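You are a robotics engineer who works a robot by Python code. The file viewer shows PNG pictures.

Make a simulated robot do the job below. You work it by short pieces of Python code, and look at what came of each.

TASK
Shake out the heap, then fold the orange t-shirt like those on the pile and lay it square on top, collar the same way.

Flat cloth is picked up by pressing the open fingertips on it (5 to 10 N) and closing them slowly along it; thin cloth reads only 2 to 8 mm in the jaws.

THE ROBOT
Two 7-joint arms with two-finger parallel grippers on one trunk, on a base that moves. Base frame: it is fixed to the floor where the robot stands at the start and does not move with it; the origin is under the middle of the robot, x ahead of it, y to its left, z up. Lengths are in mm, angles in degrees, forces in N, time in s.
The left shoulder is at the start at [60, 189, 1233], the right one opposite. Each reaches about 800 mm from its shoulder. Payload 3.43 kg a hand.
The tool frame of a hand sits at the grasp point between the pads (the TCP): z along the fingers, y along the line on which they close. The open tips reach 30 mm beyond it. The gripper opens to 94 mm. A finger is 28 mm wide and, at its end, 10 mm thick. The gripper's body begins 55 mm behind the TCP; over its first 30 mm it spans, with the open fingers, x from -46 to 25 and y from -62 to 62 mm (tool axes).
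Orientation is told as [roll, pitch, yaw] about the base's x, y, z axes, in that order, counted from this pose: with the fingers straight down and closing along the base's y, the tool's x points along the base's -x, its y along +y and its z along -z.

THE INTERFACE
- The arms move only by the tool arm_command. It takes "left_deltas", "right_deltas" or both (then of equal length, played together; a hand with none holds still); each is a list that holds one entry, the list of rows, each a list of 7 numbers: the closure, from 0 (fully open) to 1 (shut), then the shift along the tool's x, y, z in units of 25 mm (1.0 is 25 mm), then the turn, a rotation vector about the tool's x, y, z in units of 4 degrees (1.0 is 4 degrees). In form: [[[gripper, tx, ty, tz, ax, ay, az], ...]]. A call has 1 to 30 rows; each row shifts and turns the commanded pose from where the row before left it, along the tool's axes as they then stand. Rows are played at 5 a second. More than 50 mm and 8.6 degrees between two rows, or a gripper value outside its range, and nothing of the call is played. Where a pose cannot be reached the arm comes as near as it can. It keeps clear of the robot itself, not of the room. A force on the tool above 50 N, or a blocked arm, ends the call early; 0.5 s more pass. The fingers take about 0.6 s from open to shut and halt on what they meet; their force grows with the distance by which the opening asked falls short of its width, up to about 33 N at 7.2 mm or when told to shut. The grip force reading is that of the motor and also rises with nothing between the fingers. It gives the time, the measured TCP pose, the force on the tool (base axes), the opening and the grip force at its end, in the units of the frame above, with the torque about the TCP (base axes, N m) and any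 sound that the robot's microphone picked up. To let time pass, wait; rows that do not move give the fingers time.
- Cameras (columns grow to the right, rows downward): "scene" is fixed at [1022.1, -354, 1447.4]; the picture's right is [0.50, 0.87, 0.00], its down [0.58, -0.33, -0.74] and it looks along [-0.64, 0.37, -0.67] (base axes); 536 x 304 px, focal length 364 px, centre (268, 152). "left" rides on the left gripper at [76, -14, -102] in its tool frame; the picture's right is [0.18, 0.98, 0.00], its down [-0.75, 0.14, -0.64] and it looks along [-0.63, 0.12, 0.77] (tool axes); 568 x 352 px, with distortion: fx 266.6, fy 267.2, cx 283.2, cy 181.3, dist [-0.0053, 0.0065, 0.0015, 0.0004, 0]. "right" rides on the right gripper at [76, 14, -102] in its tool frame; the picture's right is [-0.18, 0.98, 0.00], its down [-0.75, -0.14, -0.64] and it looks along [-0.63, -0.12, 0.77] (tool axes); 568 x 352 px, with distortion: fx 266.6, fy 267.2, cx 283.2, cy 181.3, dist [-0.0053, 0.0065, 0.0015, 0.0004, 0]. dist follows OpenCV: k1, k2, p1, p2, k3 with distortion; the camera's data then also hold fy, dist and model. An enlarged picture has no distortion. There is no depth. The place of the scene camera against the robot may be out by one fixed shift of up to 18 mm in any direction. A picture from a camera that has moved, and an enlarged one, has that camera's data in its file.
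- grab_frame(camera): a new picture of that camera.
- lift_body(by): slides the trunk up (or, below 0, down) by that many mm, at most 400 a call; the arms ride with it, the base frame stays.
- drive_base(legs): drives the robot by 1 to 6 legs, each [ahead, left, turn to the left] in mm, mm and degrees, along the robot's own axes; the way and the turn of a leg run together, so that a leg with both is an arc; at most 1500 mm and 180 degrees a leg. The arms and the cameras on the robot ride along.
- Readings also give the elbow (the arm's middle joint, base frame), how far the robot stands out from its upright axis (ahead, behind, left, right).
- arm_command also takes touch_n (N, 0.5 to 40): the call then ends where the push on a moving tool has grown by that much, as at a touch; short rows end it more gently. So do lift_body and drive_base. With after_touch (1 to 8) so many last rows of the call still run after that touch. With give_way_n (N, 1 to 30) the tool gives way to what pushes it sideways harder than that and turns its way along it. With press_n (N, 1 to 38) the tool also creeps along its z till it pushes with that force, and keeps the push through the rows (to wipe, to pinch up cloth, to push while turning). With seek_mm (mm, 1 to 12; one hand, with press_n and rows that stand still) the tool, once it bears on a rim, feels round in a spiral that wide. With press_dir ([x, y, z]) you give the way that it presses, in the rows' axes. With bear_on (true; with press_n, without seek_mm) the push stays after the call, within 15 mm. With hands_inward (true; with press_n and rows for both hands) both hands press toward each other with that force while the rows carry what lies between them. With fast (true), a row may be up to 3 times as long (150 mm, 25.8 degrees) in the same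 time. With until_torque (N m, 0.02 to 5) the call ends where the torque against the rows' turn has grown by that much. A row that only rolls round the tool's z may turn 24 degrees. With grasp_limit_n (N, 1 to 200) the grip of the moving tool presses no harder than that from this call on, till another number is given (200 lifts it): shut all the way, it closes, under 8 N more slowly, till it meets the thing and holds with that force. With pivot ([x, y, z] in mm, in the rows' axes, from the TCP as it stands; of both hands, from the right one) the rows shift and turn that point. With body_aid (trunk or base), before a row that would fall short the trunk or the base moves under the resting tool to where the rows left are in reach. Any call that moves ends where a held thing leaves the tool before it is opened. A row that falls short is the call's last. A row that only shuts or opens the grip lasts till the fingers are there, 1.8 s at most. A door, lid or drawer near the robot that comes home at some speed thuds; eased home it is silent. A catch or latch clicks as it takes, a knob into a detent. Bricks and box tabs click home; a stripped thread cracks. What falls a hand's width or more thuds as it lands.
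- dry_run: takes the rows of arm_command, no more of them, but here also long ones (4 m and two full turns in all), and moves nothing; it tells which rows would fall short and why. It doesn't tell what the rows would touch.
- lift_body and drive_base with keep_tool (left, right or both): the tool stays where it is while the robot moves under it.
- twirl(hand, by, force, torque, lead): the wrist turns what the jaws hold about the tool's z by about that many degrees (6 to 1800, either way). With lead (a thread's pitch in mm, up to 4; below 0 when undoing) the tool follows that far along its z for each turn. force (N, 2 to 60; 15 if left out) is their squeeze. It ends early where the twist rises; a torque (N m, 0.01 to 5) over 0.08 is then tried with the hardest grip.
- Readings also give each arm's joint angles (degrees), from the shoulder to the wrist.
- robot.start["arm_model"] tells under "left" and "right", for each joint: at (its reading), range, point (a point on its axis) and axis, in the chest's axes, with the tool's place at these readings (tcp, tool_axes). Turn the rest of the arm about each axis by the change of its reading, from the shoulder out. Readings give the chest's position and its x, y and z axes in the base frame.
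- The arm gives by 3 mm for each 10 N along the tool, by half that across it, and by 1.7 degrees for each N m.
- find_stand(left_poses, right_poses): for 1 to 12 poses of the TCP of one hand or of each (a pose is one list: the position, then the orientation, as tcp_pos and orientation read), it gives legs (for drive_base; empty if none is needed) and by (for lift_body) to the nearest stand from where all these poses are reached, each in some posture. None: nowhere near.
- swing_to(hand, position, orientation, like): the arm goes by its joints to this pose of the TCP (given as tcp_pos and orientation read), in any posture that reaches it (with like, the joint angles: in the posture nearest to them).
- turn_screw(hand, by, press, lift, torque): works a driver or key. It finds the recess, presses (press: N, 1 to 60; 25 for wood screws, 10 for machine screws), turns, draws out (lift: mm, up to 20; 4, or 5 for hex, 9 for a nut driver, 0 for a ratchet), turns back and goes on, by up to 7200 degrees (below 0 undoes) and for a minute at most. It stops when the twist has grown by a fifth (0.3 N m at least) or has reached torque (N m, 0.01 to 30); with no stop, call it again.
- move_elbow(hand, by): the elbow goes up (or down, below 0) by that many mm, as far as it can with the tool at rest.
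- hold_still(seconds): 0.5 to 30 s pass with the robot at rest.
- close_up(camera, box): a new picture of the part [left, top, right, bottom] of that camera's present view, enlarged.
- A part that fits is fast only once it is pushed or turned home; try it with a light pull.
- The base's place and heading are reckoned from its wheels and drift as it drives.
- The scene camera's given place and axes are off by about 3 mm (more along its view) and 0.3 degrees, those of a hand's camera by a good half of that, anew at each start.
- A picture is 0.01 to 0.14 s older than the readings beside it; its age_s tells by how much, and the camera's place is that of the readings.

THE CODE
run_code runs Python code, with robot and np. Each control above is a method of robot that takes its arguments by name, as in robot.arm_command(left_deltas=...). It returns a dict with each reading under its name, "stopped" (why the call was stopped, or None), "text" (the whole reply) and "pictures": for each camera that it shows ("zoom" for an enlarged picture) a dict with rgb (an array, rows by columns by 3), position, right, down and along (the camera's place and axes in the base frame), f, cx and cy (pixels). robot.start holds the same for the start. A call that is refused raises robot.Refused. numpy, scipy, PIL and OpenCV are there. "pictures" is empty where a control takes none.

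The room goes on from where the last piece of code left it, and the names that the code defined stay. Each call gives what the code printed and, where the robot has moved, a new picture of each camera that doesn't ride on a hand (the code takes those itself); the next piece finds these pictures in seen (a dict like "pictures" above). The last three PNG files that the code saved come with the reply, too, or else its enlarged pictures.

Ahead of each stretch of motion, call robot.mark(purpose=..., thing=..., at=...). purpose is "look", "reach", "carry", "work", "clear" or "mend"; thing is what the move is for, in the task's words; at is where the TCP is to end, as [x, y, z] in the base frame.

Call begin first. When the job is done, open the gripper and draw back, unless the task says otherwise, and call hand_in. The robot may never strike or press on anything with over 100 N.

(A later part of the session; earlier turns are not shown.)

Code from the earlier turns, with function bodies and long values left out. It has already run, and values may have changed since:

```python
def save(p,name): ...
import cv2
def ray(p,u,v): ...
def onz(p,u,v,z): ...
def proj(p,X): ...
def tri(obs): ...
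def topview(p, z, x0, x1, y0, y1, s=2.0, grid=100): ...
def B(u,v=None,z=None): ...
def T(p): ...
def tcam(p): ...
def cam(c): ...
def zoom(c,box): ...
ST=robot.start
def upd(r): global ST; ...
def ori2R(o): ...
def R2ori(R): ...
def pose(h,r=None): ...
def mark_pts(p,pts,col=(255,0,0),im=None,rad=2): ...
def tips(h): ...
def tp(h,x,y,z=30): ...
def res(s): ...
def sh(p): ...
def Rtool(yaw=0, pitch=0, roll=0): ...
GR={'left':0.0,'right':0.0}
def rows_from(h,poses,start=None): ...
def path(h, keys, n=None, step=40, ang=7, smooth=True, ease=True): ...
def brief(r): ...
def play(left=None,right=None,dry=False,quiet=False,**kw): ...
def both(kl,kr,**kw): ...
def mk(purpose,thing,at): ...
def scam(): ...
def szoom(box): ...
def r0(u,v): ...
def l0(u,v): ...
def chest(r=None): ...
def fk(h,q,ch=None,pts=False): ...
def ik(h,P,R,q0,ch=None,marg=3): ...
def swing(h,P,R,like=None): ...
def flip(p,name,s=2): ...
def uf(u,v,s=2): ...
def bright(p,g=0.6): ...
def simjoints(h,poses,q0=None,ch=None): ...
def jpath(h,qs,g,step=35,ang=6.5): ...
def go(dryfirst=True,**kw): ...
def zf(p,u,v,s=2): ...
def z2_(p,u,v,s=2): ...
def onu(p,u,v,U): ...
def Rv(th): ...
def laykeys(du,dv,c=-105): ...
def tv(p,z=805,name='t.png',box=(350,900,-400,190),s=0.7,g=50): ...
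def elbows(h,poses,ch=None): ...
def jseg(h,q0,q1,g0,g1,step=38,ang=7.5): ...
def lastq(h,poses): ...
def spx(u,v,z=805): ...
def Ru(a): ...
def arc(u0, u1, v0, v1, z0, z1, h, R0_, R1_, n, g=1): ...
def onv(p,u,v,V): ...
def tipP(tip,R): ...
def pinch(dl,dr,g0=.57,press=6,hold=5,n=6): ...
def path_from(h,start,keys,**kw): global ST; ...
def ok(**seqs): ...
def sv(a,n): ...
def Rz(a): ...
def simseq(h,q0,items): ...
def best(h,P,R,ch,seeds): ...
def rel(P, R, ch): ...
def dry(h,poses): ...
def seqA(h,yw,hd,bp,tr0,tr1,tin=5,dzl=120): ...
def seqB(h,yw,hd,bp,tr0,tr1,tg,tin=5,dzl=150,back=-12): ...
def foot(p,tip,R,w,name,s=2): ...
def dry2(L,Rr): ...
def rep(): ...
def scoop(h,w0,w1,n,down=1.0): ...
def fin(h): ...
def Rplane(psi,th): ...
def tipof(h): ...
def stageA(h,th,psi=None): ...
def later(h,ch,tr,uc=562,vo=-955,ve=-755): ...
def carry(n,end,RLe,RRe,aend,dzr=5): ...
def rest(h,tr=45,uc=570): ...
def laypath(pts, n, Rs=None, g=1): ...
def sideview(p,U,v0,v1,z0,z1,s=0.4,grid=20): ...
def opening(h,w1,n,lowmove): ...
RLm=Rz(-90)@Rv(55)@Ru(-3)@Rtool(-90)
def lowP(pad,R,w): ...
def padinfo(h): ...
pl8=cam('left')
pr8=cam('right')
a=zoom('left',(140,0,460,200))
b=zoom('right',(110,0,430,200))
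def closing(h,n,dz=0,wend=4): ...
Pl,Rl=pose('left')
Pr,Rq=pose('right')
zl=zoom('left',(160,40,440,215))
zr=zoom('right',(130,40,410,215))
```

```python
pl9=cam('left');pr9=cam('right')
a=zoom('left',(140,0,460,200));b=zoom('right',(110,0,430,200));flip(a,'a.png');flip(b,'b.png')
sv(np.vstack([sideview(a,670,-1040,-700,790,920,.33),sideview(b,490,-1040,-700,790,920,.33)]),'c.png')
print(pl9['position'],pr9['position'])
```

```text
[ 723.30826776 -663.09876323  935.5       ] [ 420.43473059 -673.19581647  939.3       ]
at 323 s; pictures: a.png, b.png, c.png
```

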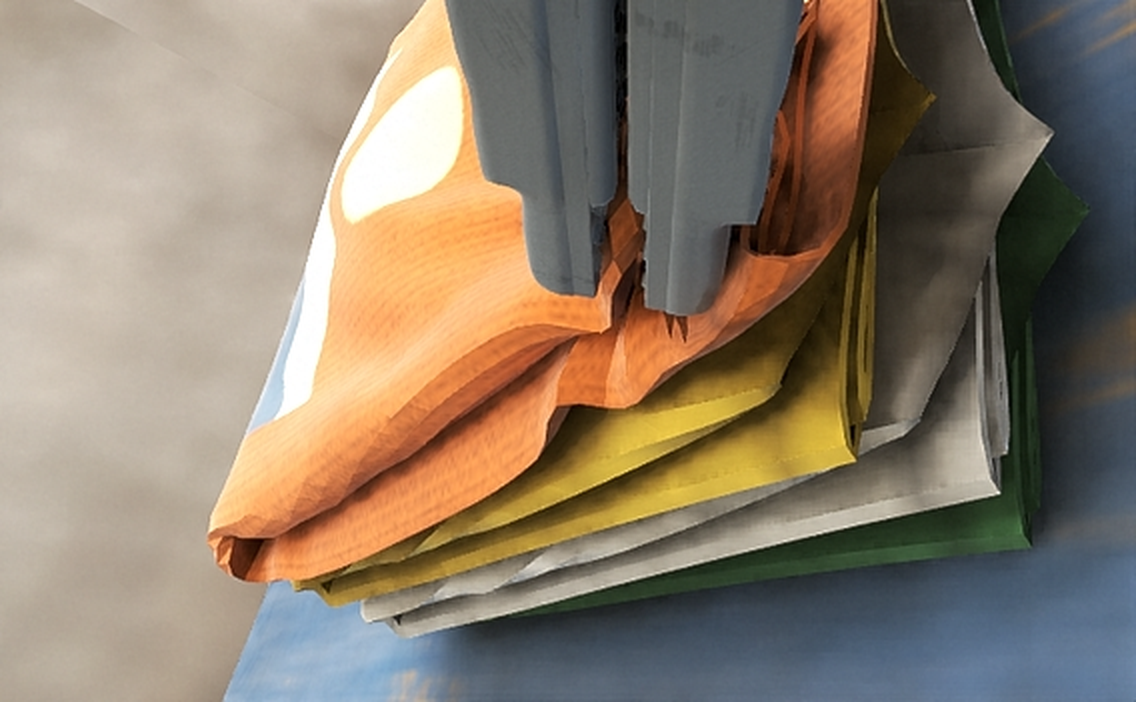

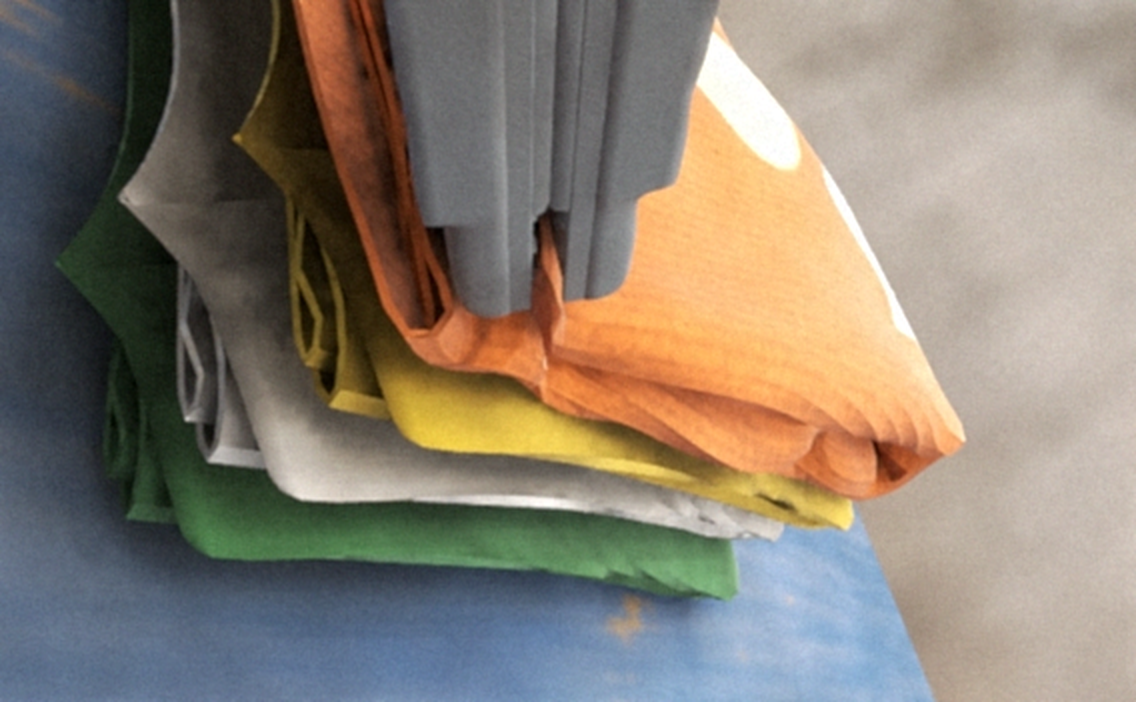

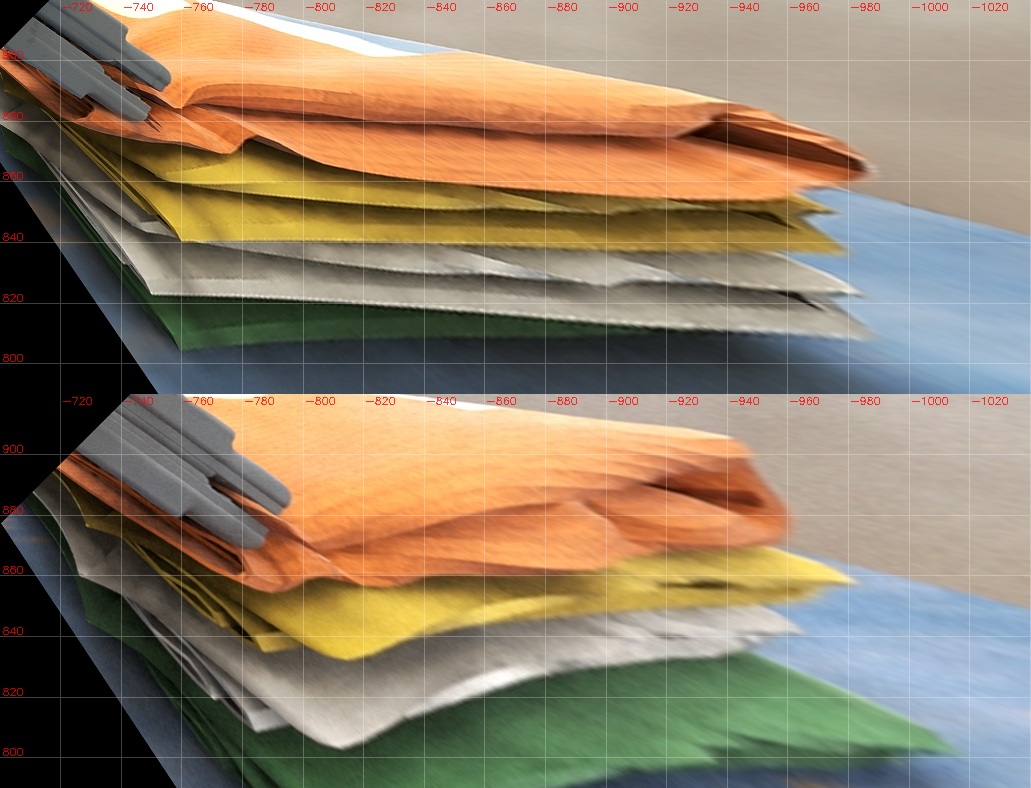

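```python
Pl,Rl=pose('left');Pr,Rq=pose('right')
r=go(left=path('left',[(Pl+[0,1,10],Rl,1),(Pl+[0,6,14],Rl,1)],n=5),right=path('right',[(Pr+[0,1,10],Rq,1),(Pr+[0,6,14],Rq,1)],n=5))
for h in ('left','right'):
    c,e,z,w=padinfo(h);print(h,'lower',(c-e*w/2).round(1))
zl=zoom('left',(160,30,440,205));zr=zoom('right',(130,30,410,205));flip(zl,'a.png');flip(zr,'b.png')
```

```text
t 324.1 stop None
 left P [ 642.8 -746.6  905.6] z-axis [-0.05 -0.82 -0.57] y-axis [ 0.   -0.57  0.82] F [-1.2 -1.5  0.1] w 6.2 gf 15.7 J [2, 92, 30, 43, -63, -46, -71]
 right P [ 503.3 -754.4  907.5] z-axis [ 0.06 -0.82 -0.57] y-axis [-0.    0.57 -0.82] F [ 0.2 -0.1 -0.5] w 3.5 gf 30.8 J [-45, 106, -7, 70, 95, -55, -101]
 chest [ 192. -418. 1390.] ["left joints allow a turn about the tool's z of: [120.0, -250.0]", "right joints allow a turn about the tool's z of: [280.0, -70.0]", 'stops so far: 2']
left lower [ 641.3 -769.4  886. ]
right lower [ 504.9 -777.9  888.9]
at 324 s; pictures: scene, a.png, b.png
```

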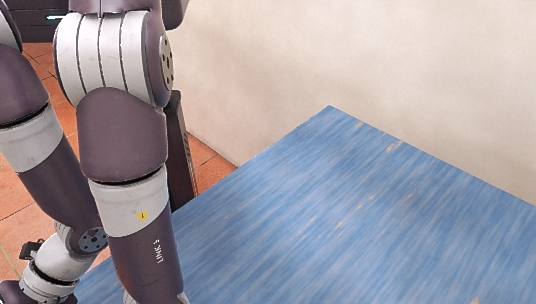

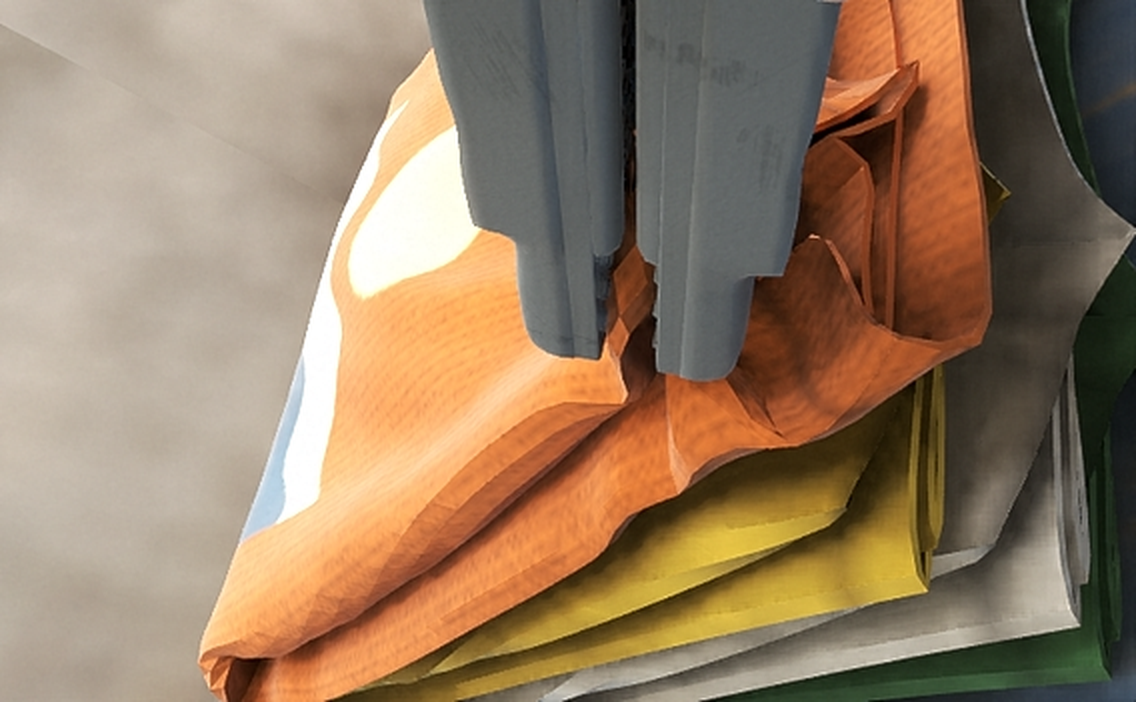

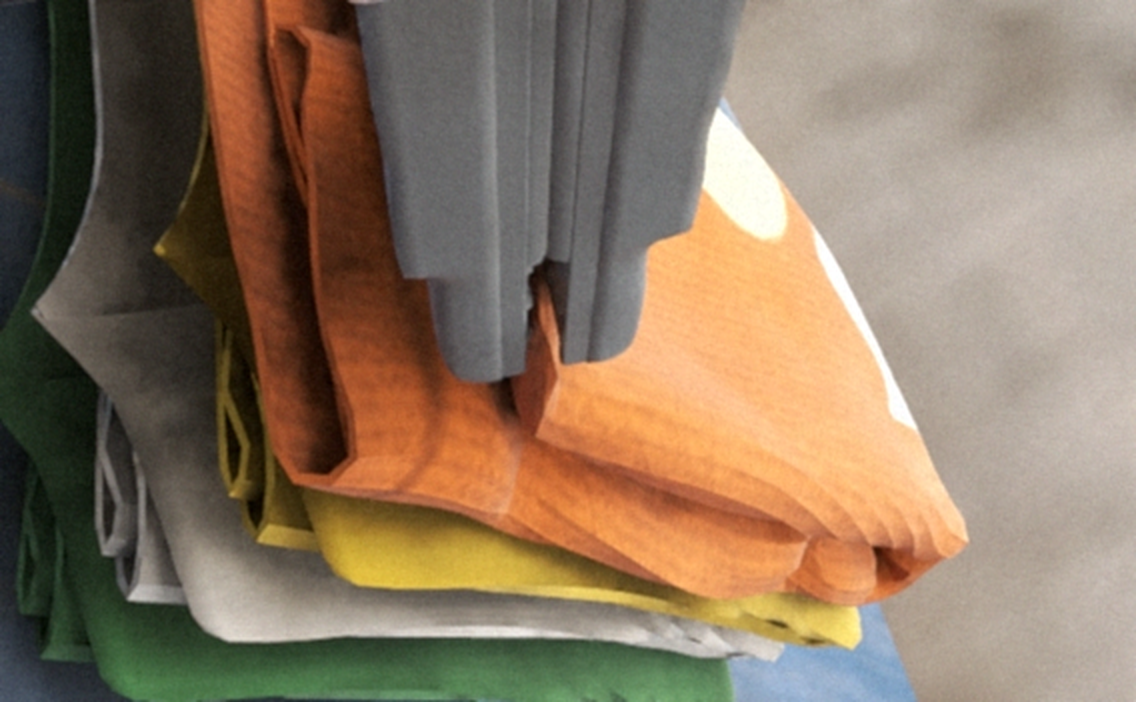

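```python
za=zoom('left',(205,70,320,145));flip(za,'a.png',2)
for n,x,y,U in (('hem corner',980,345,660),('hem side',795,447,666),('pleat foot',680,490,667),('hem mid',965,60,600)): print(n,onu(*zf(zl,x,y),U).round(),onz(*zf(zl,x,y),866).round())
for n,x,y,U in (('hem corner',295,482,488),('hem side',470,520,488),('hem mid',205,60,560)): print(n,onu(*zf(zr,x,y),U).round(),onz(*zf(zr,x,y),870).round())
```

```text
hem corner [ 660. -725.  870.] [ 657. -728.  866.]
hem side [ 666. -750.  873.] [ 661. -758.  866.]
pleat foot [ 667. -771.  874.] [ 661. -783.  866.]
hem mid [ 600. -736.  858.] [ 611. -729.  866.]
hem corner [ 488. -774.  854.] [ 477. -757.  870.]
hem side [ 488. -808.  859.] [ 480. -792.  870.]
hem mid [ 560. -757.  854.] [ 538. -742.  870.]
at 324 s; pictures: a.png
```

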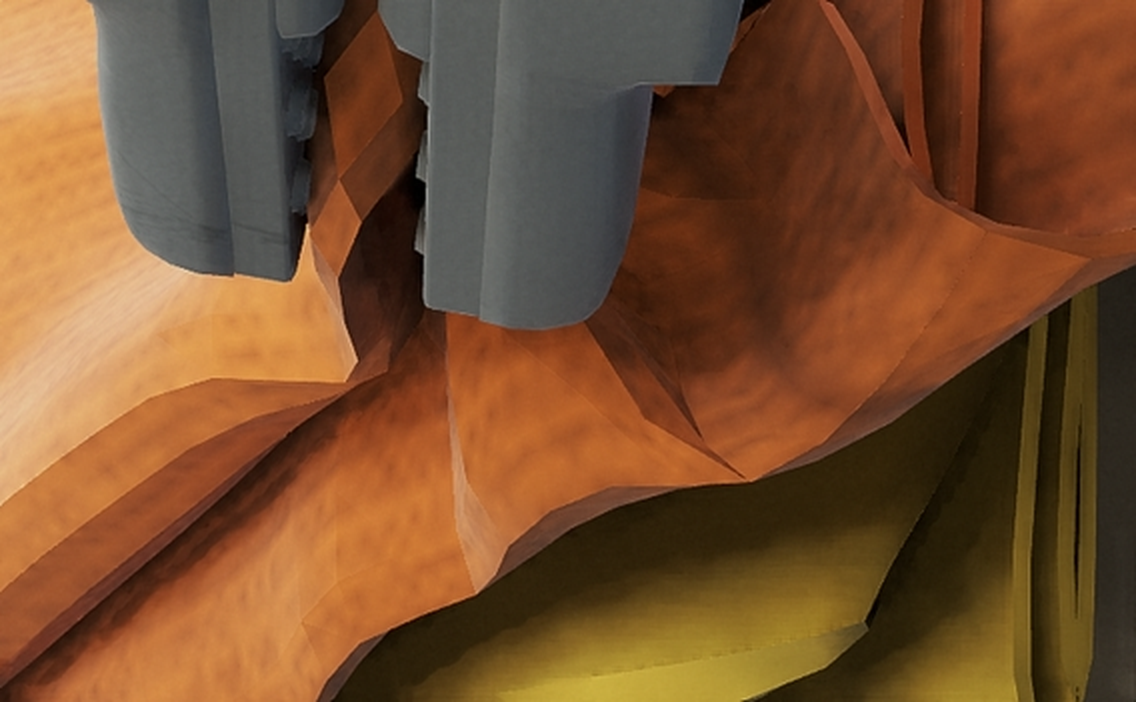

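```python
mk('clear','orange t-shirt, on the pile',tipP((640,-715,980),RLm))
def release(h):
    o=opening(h,24,3,5);P,R,g=o[-1]
    return o+path_from(h,o[-1],[(P+[0,34,0],R,g)],n=7)
r=go(left=release('left'),right=release('right'))
for h in ('left','right'):
    c,e,z,w=padinfo(h);print(h,'lower',(c-e*w/2).round(1))
zl=zoom('left',(160,30,440,205));zr=zoom('right',(130,30,410,205));flip(zl,'a.png');flip(zr,'b.png')
```

```text
t 326.8 stop None
 left P [ 643.  -714.1  908.5] z-axis [-0.05 -0.82 -0.57] y-axis [ 0.   -0.57  0.82] F [-1.2 -1.4  0.2] w 24.2 gf 0.0 J [6, 88, 34, 46, -63, -49, -75]
 right P [ 503.2 -723.3  911.3] z-axis [ 0.05 -0.82 -0.57] y-axis [-0.    0.58 -0.82] F [ 0.1  0.2 -0.3] w 24.6 gf 0.1 J [-49, 106, -6, 70, 100, -56, -101]
 chest [ 192. -418. 1390.] ["left joints allow a turn about the tool's z of: [110.0, -250.0]", "right joints allow a turn about the tool's z of: [280.0, -70.0]", 'stops so far: 2']
left lower [ 641.5 -731.8  881.5]
right lower [ 504.8 -740.7  884. ]
at 327 s; pictures: scene, a.png, b.png
```

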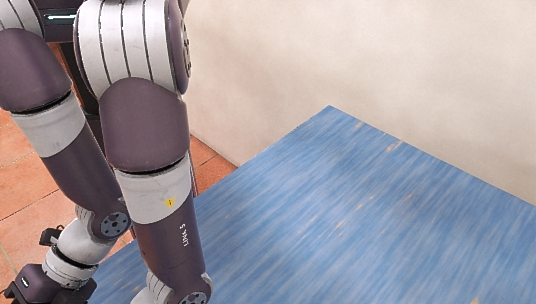

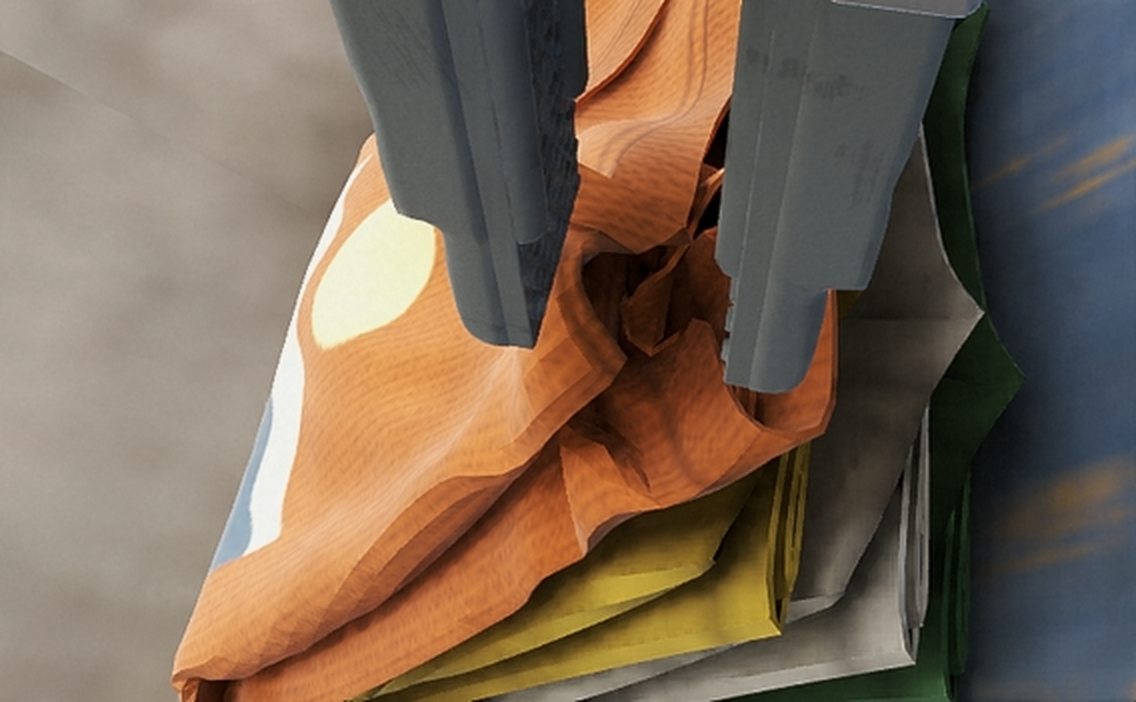

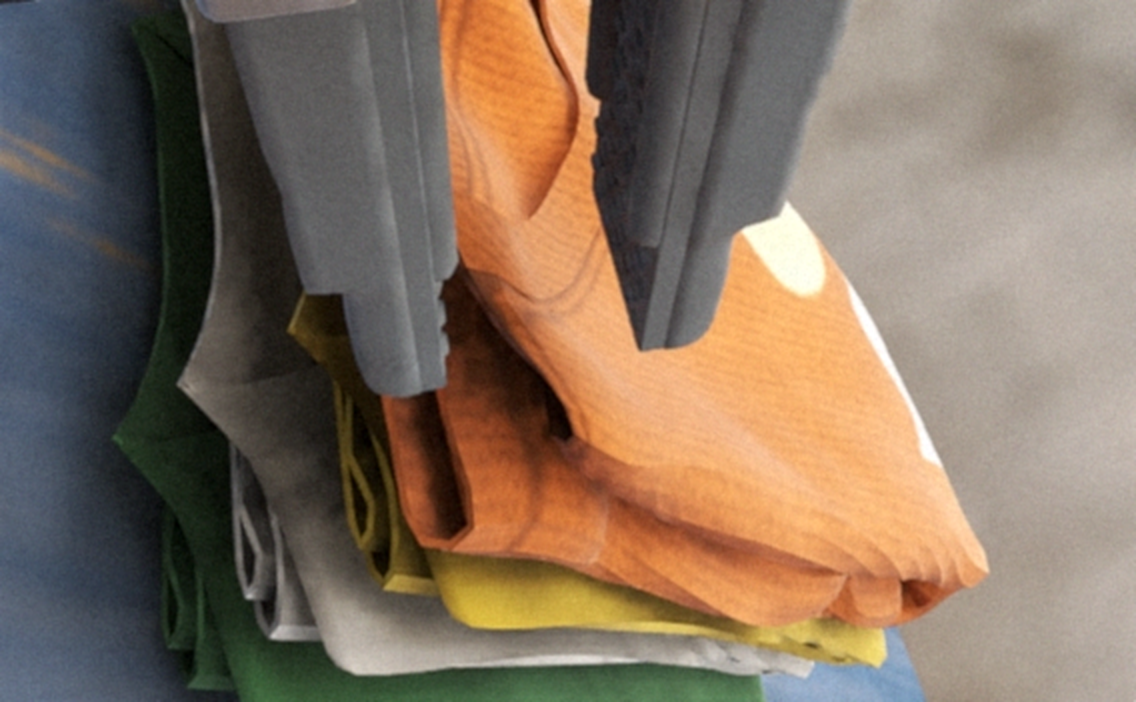

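```python
Ra=Rz(-90)@Rv(32)@Ru(-5)@Rtool(-90);Rb=Rz(-90)@Rv(32)@Ru(5)@Rtool(90)
Pl,Rl=pose('left');Pr,Rq=pose('right')
sq=both([(Pl+[0,6,30],Rl,None),(tipP((655,-752,1020),Ra),Ra,0.3)],[(Pr+[0,6,30],Rq,None),(tipP((490,-762,1025),Rb),Rb,0.3)],step=20)
mk('clear','orange t-shirt, on the pile',tipP((655,-752,1020),Ra))
r=go(**sq)
plA=cam('left');prA=cam('right')
zlA=zoom('left',(170,0,420,160));zrA=zoom('right',(150,0,400,160));flip(zlA,'a.png');flip(zrA,'b.png')
sv(np.hstack([topview(plA,878,430,720,-1020,-690,0.55,50),topview(prA,882,430,720,-1020,-690,0.55,50)]),'c.png')
```

```text
t 329.0 stop None
 left P [ 656.7 -737.2 1045.8] z-axis [-0.08 -0.53 -0.85] y-axis [-0.   -0.85  0.53] F [-0.4 -0.6  0. ] w 65.9 gf 0.0 J [-1, 60, 22, 76, -94, -26, -38]
 right P [ 486.1 -746.8 1050.6] z-axis [ 0.1  -0.53 -0.84] y-axis [ 0.    0.85 -0.53] F [0.1 0.1 0.1] w 66.3 gf 0.0 J [-37, 66, -1, 109, 82, -32, -91]
 chest [ 192. -419. 1390.] ["left joints allow a turn about the tool's z of: [180.0, -210.0]", "right joints allow a turn about the tool's z of: [310.0, -80.0]", 'stops so far: 2']
at 329 s; pictures: scene, a.png, b.png, c.png
```

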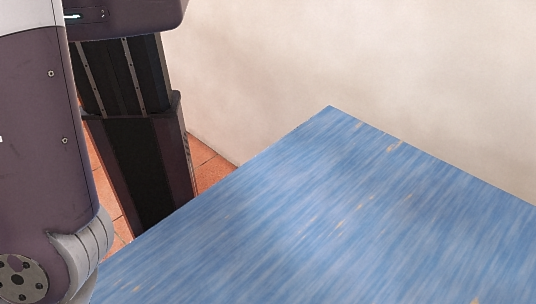

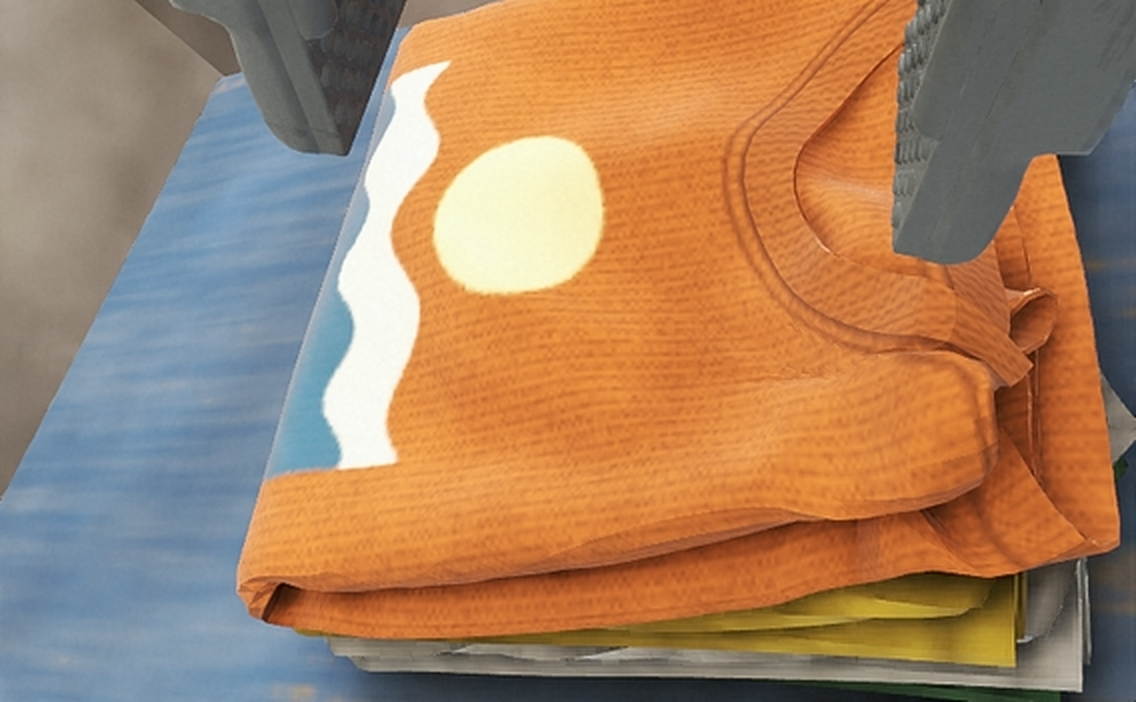

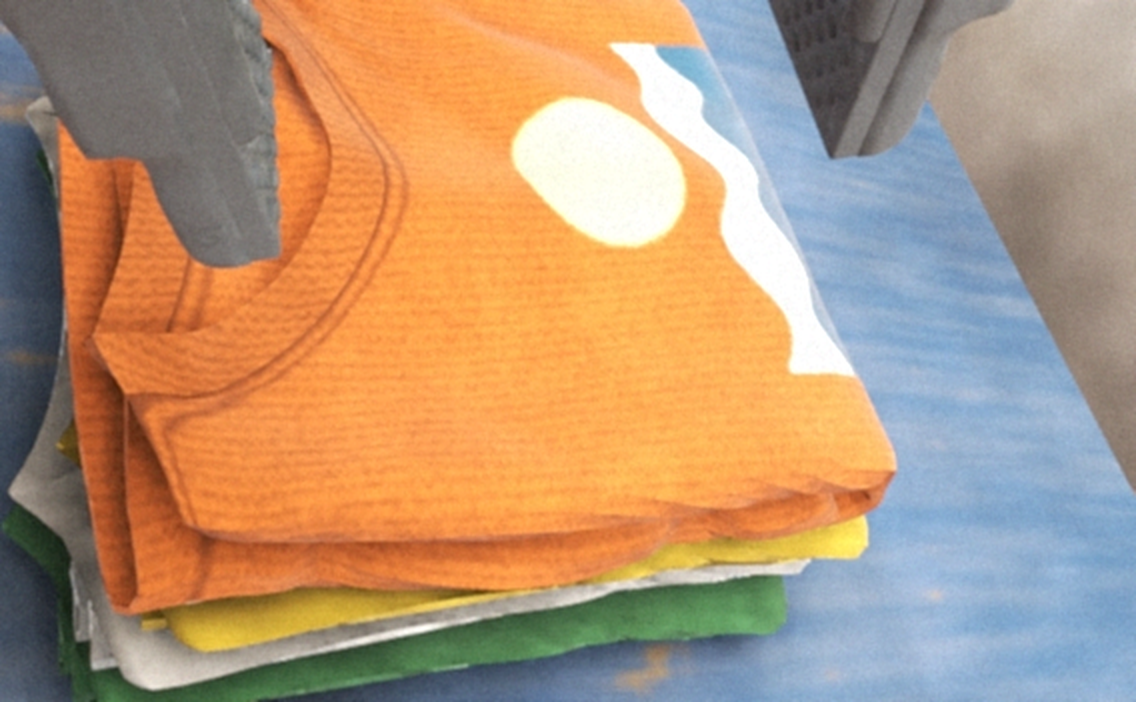

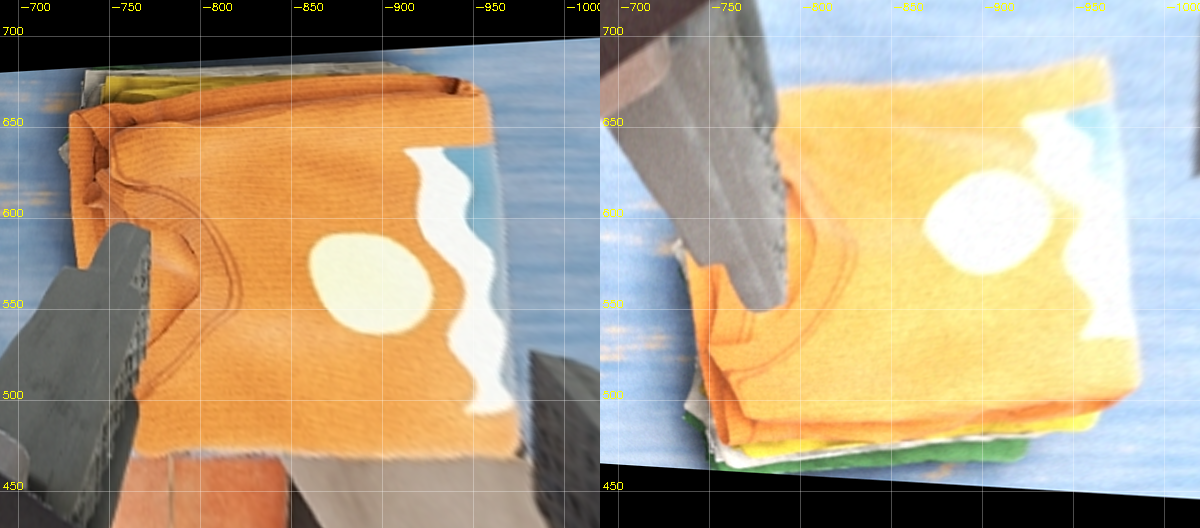

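```python
def shifted(p,d):
    q_=dict(p);q_['position']=np.array(p['position'])+np.array(d);return q_
zrS=shifted(zrA,(0,9,-5))
for n,o in (('near fold corner',[zf(zlA,412,26),zf(zrS,895,468)]),('near print corner',[zf(zlA,450,62),zf(zrS,790,373)]),('far print corner',[zf(zlA,398,462),zf(zrS,610,44)]),('disc',[zf(zlA,520,215),zf(zrS,600,172)]),('front collar low point',[zf(zlA,796,165),zf(zrS,329,150)])):
    X,e=tri(o);print(n,X.round(),np.round(e,1))
print('far fold',onz(*zf(zlA,238,590),882).round(),'far fold low',onz(*zf(zlA,262,622),868).round(),'far hem',onz(*zf(zlA,1119,545),868).round(),'far neck',onz(*zf(zlA,1031,367),880).round(),'far shoulder',onz(*zf(zlA,990,470),882).round(),'far side mid',onz(*zf(zlA,620,622),864).round())
print('near hem',onz(*zf(zrS,118,612),866).round(),'near neck',onz(*zf(zrS,91,340),878).round(),'near shoulder',onz(*zf(zrS,185,525),878).round(),'near side mid',onz(*zf(zrS,480,590),864).round(),'near fold low',onz(*zf(zrS,868,512),870).round())
print('yellow near fold',onz(*zf(zrS,865,553),854).round(),'yellow near shoulder',onz(*zf(zrS,200,650),850).round(),'yellow far hem',onz(*zf(zlA,1015,666),840).round(),'yellow far fold',onz(*zf(zlA,297,632),853).round())
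flip(plA,'a.png');flip(prA,'b.png')
```

```text
near fold corner [ 496. -944.  903.] [0.1 0.1]
near print corner [ 520. -916.  904.] [0.3 0.3]
far print corner [ 642. -902.  888.] [0.2 0.2]
disc [ 580. -874.  898.] [0.1 0.1]
front collar low point [ 575. -791.  893.] [0.8 0.8]
far fold [ 671. -951.  882.] far fold low [ 675. -953.  868.] far hem [ 655. -730.  868.] far neck [ 624. -741.  880.] far shoulder [ 646. -750.  882.] far side mid [ 670. -842.  864.]
near hem [ 479. -752.  866.] near neck [ 527. -739.  878.] near shoulder [ 491. -760.  878.] near side mid [ 482. -835.  864.] near fold low [ 498. -965.  870.]
yellow near fold [ 492. -976.  854.] yellow near shoulder [ 476. -774.  850.] yellow far hem [ 668. -760.  840.] yellow far fold [ 673. -955.  853.]
at 329 s; pictures: a.png, b.png
```

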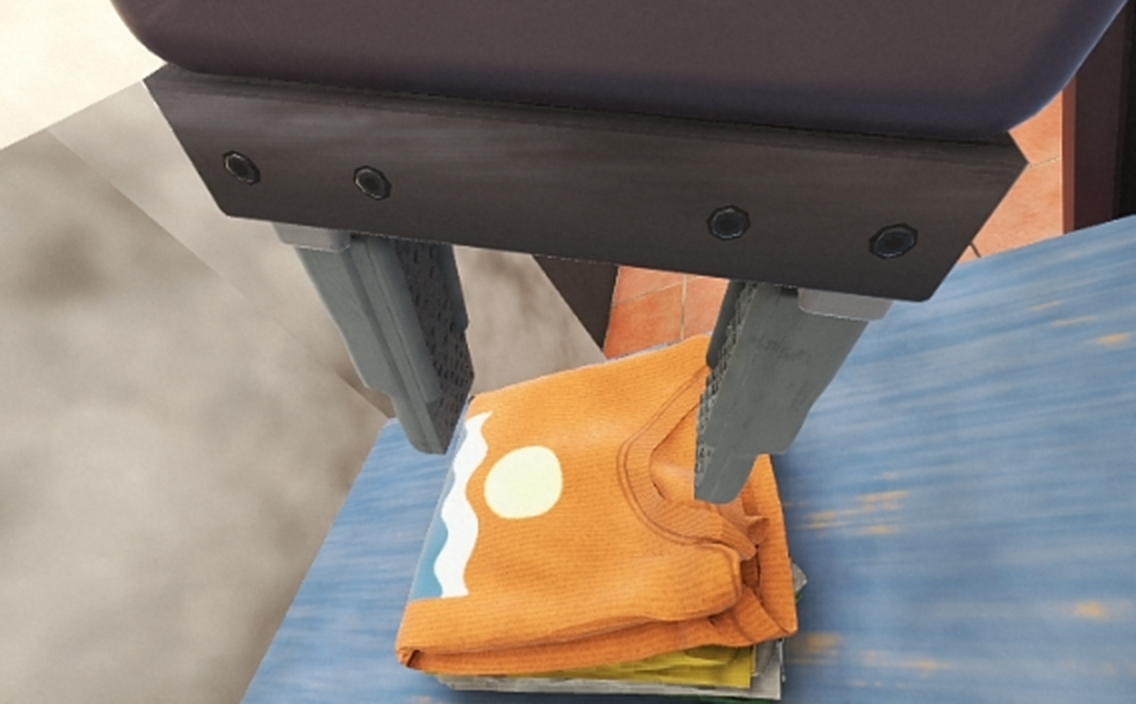

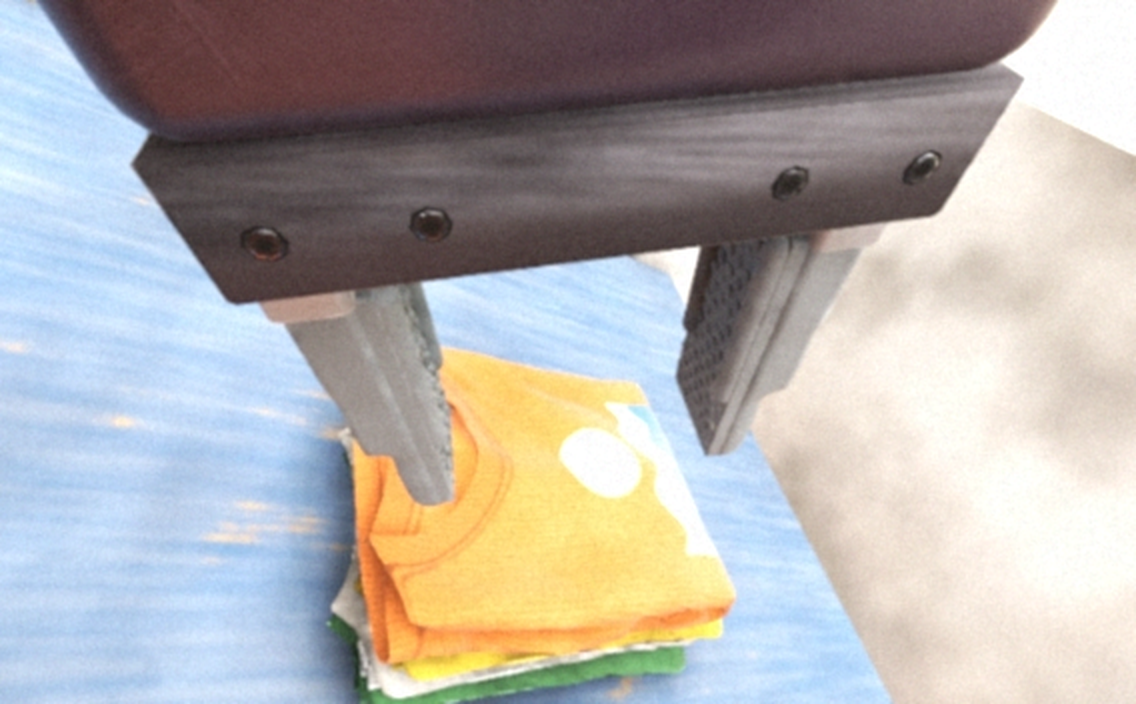

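```python
Pl,Rl=pose('left');Pr,Rq=pose('right')
mk('clear','orange t-shirt, on the pile',Pl+[8,25,55])
r=go(**both([(Pl+[8,25,55],Rl,0)],[(Pr+[-8,25,55],Rq,0)],step=18))
z1=zoom('left',(190,0,420,140))
r=upd(robot.hold_still(seconds=2))
z2=zoom('left',(190,0,420,140));z3=zoom('right',(150,0,380,140))
print(np.abs(cv2.GaussianBlur(z1['rgb'],(0,0),2).astype(int)-cv2.GaussianBlur(z2['rgb'],(0,0),2).astype(int)).max())
flip(z2,'a.png');flip(z3,'b.png')
```

```text
t 330.5 stop None
 left P [ 665.  -712.  1100.4] z-axis [-0.08 -0.53 -0.84] y-axis [-0.   -0.85  0.53] F [-0.4 -0.8 -0.1] w 94.0 gf 0.1 J [2, 50, 21, 85, -99, -27, -36]
 right P [ 479.  -721.2 1105.3] z-axis [ 0.1  -0.53 -0.84] y-axis [ 0.    0.85 -0.53] F [ 0.3  0.2 -0.3] w 94.0 gf 0.1 J [-41, 56, -2, 117, 90, -32, -97]
 chest [ 192. -418. 1390.] ["left joints allow a turn about the tool's z of: [180.0, -210.0]", "right joints allow a turn about the tool's z of: [310.0, -70.0]", 'stops so far: 2']
15
at 332 s; pictures: scene, a.png, b.png
```

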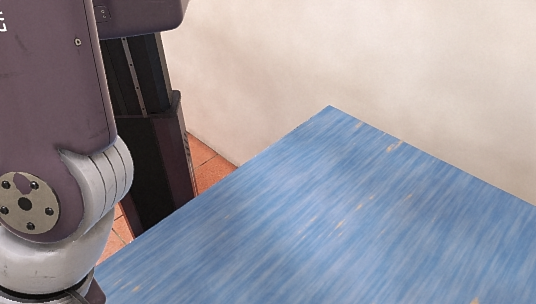

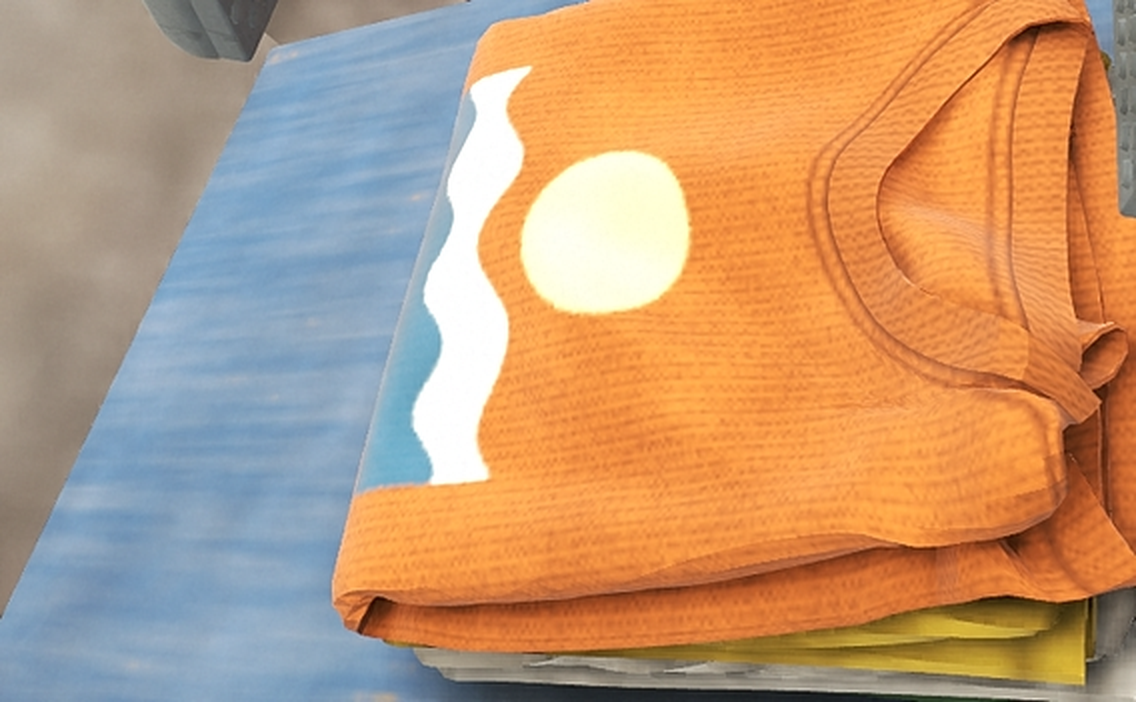

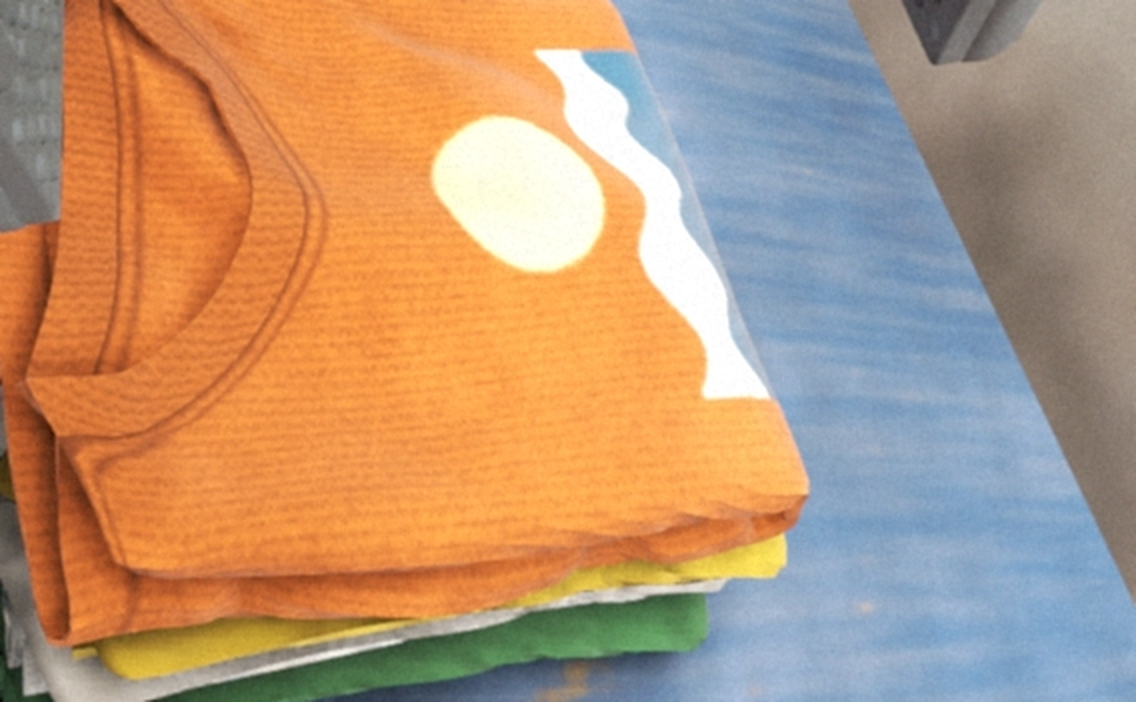

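Request:
hand_in()

```text
Handed in.
```

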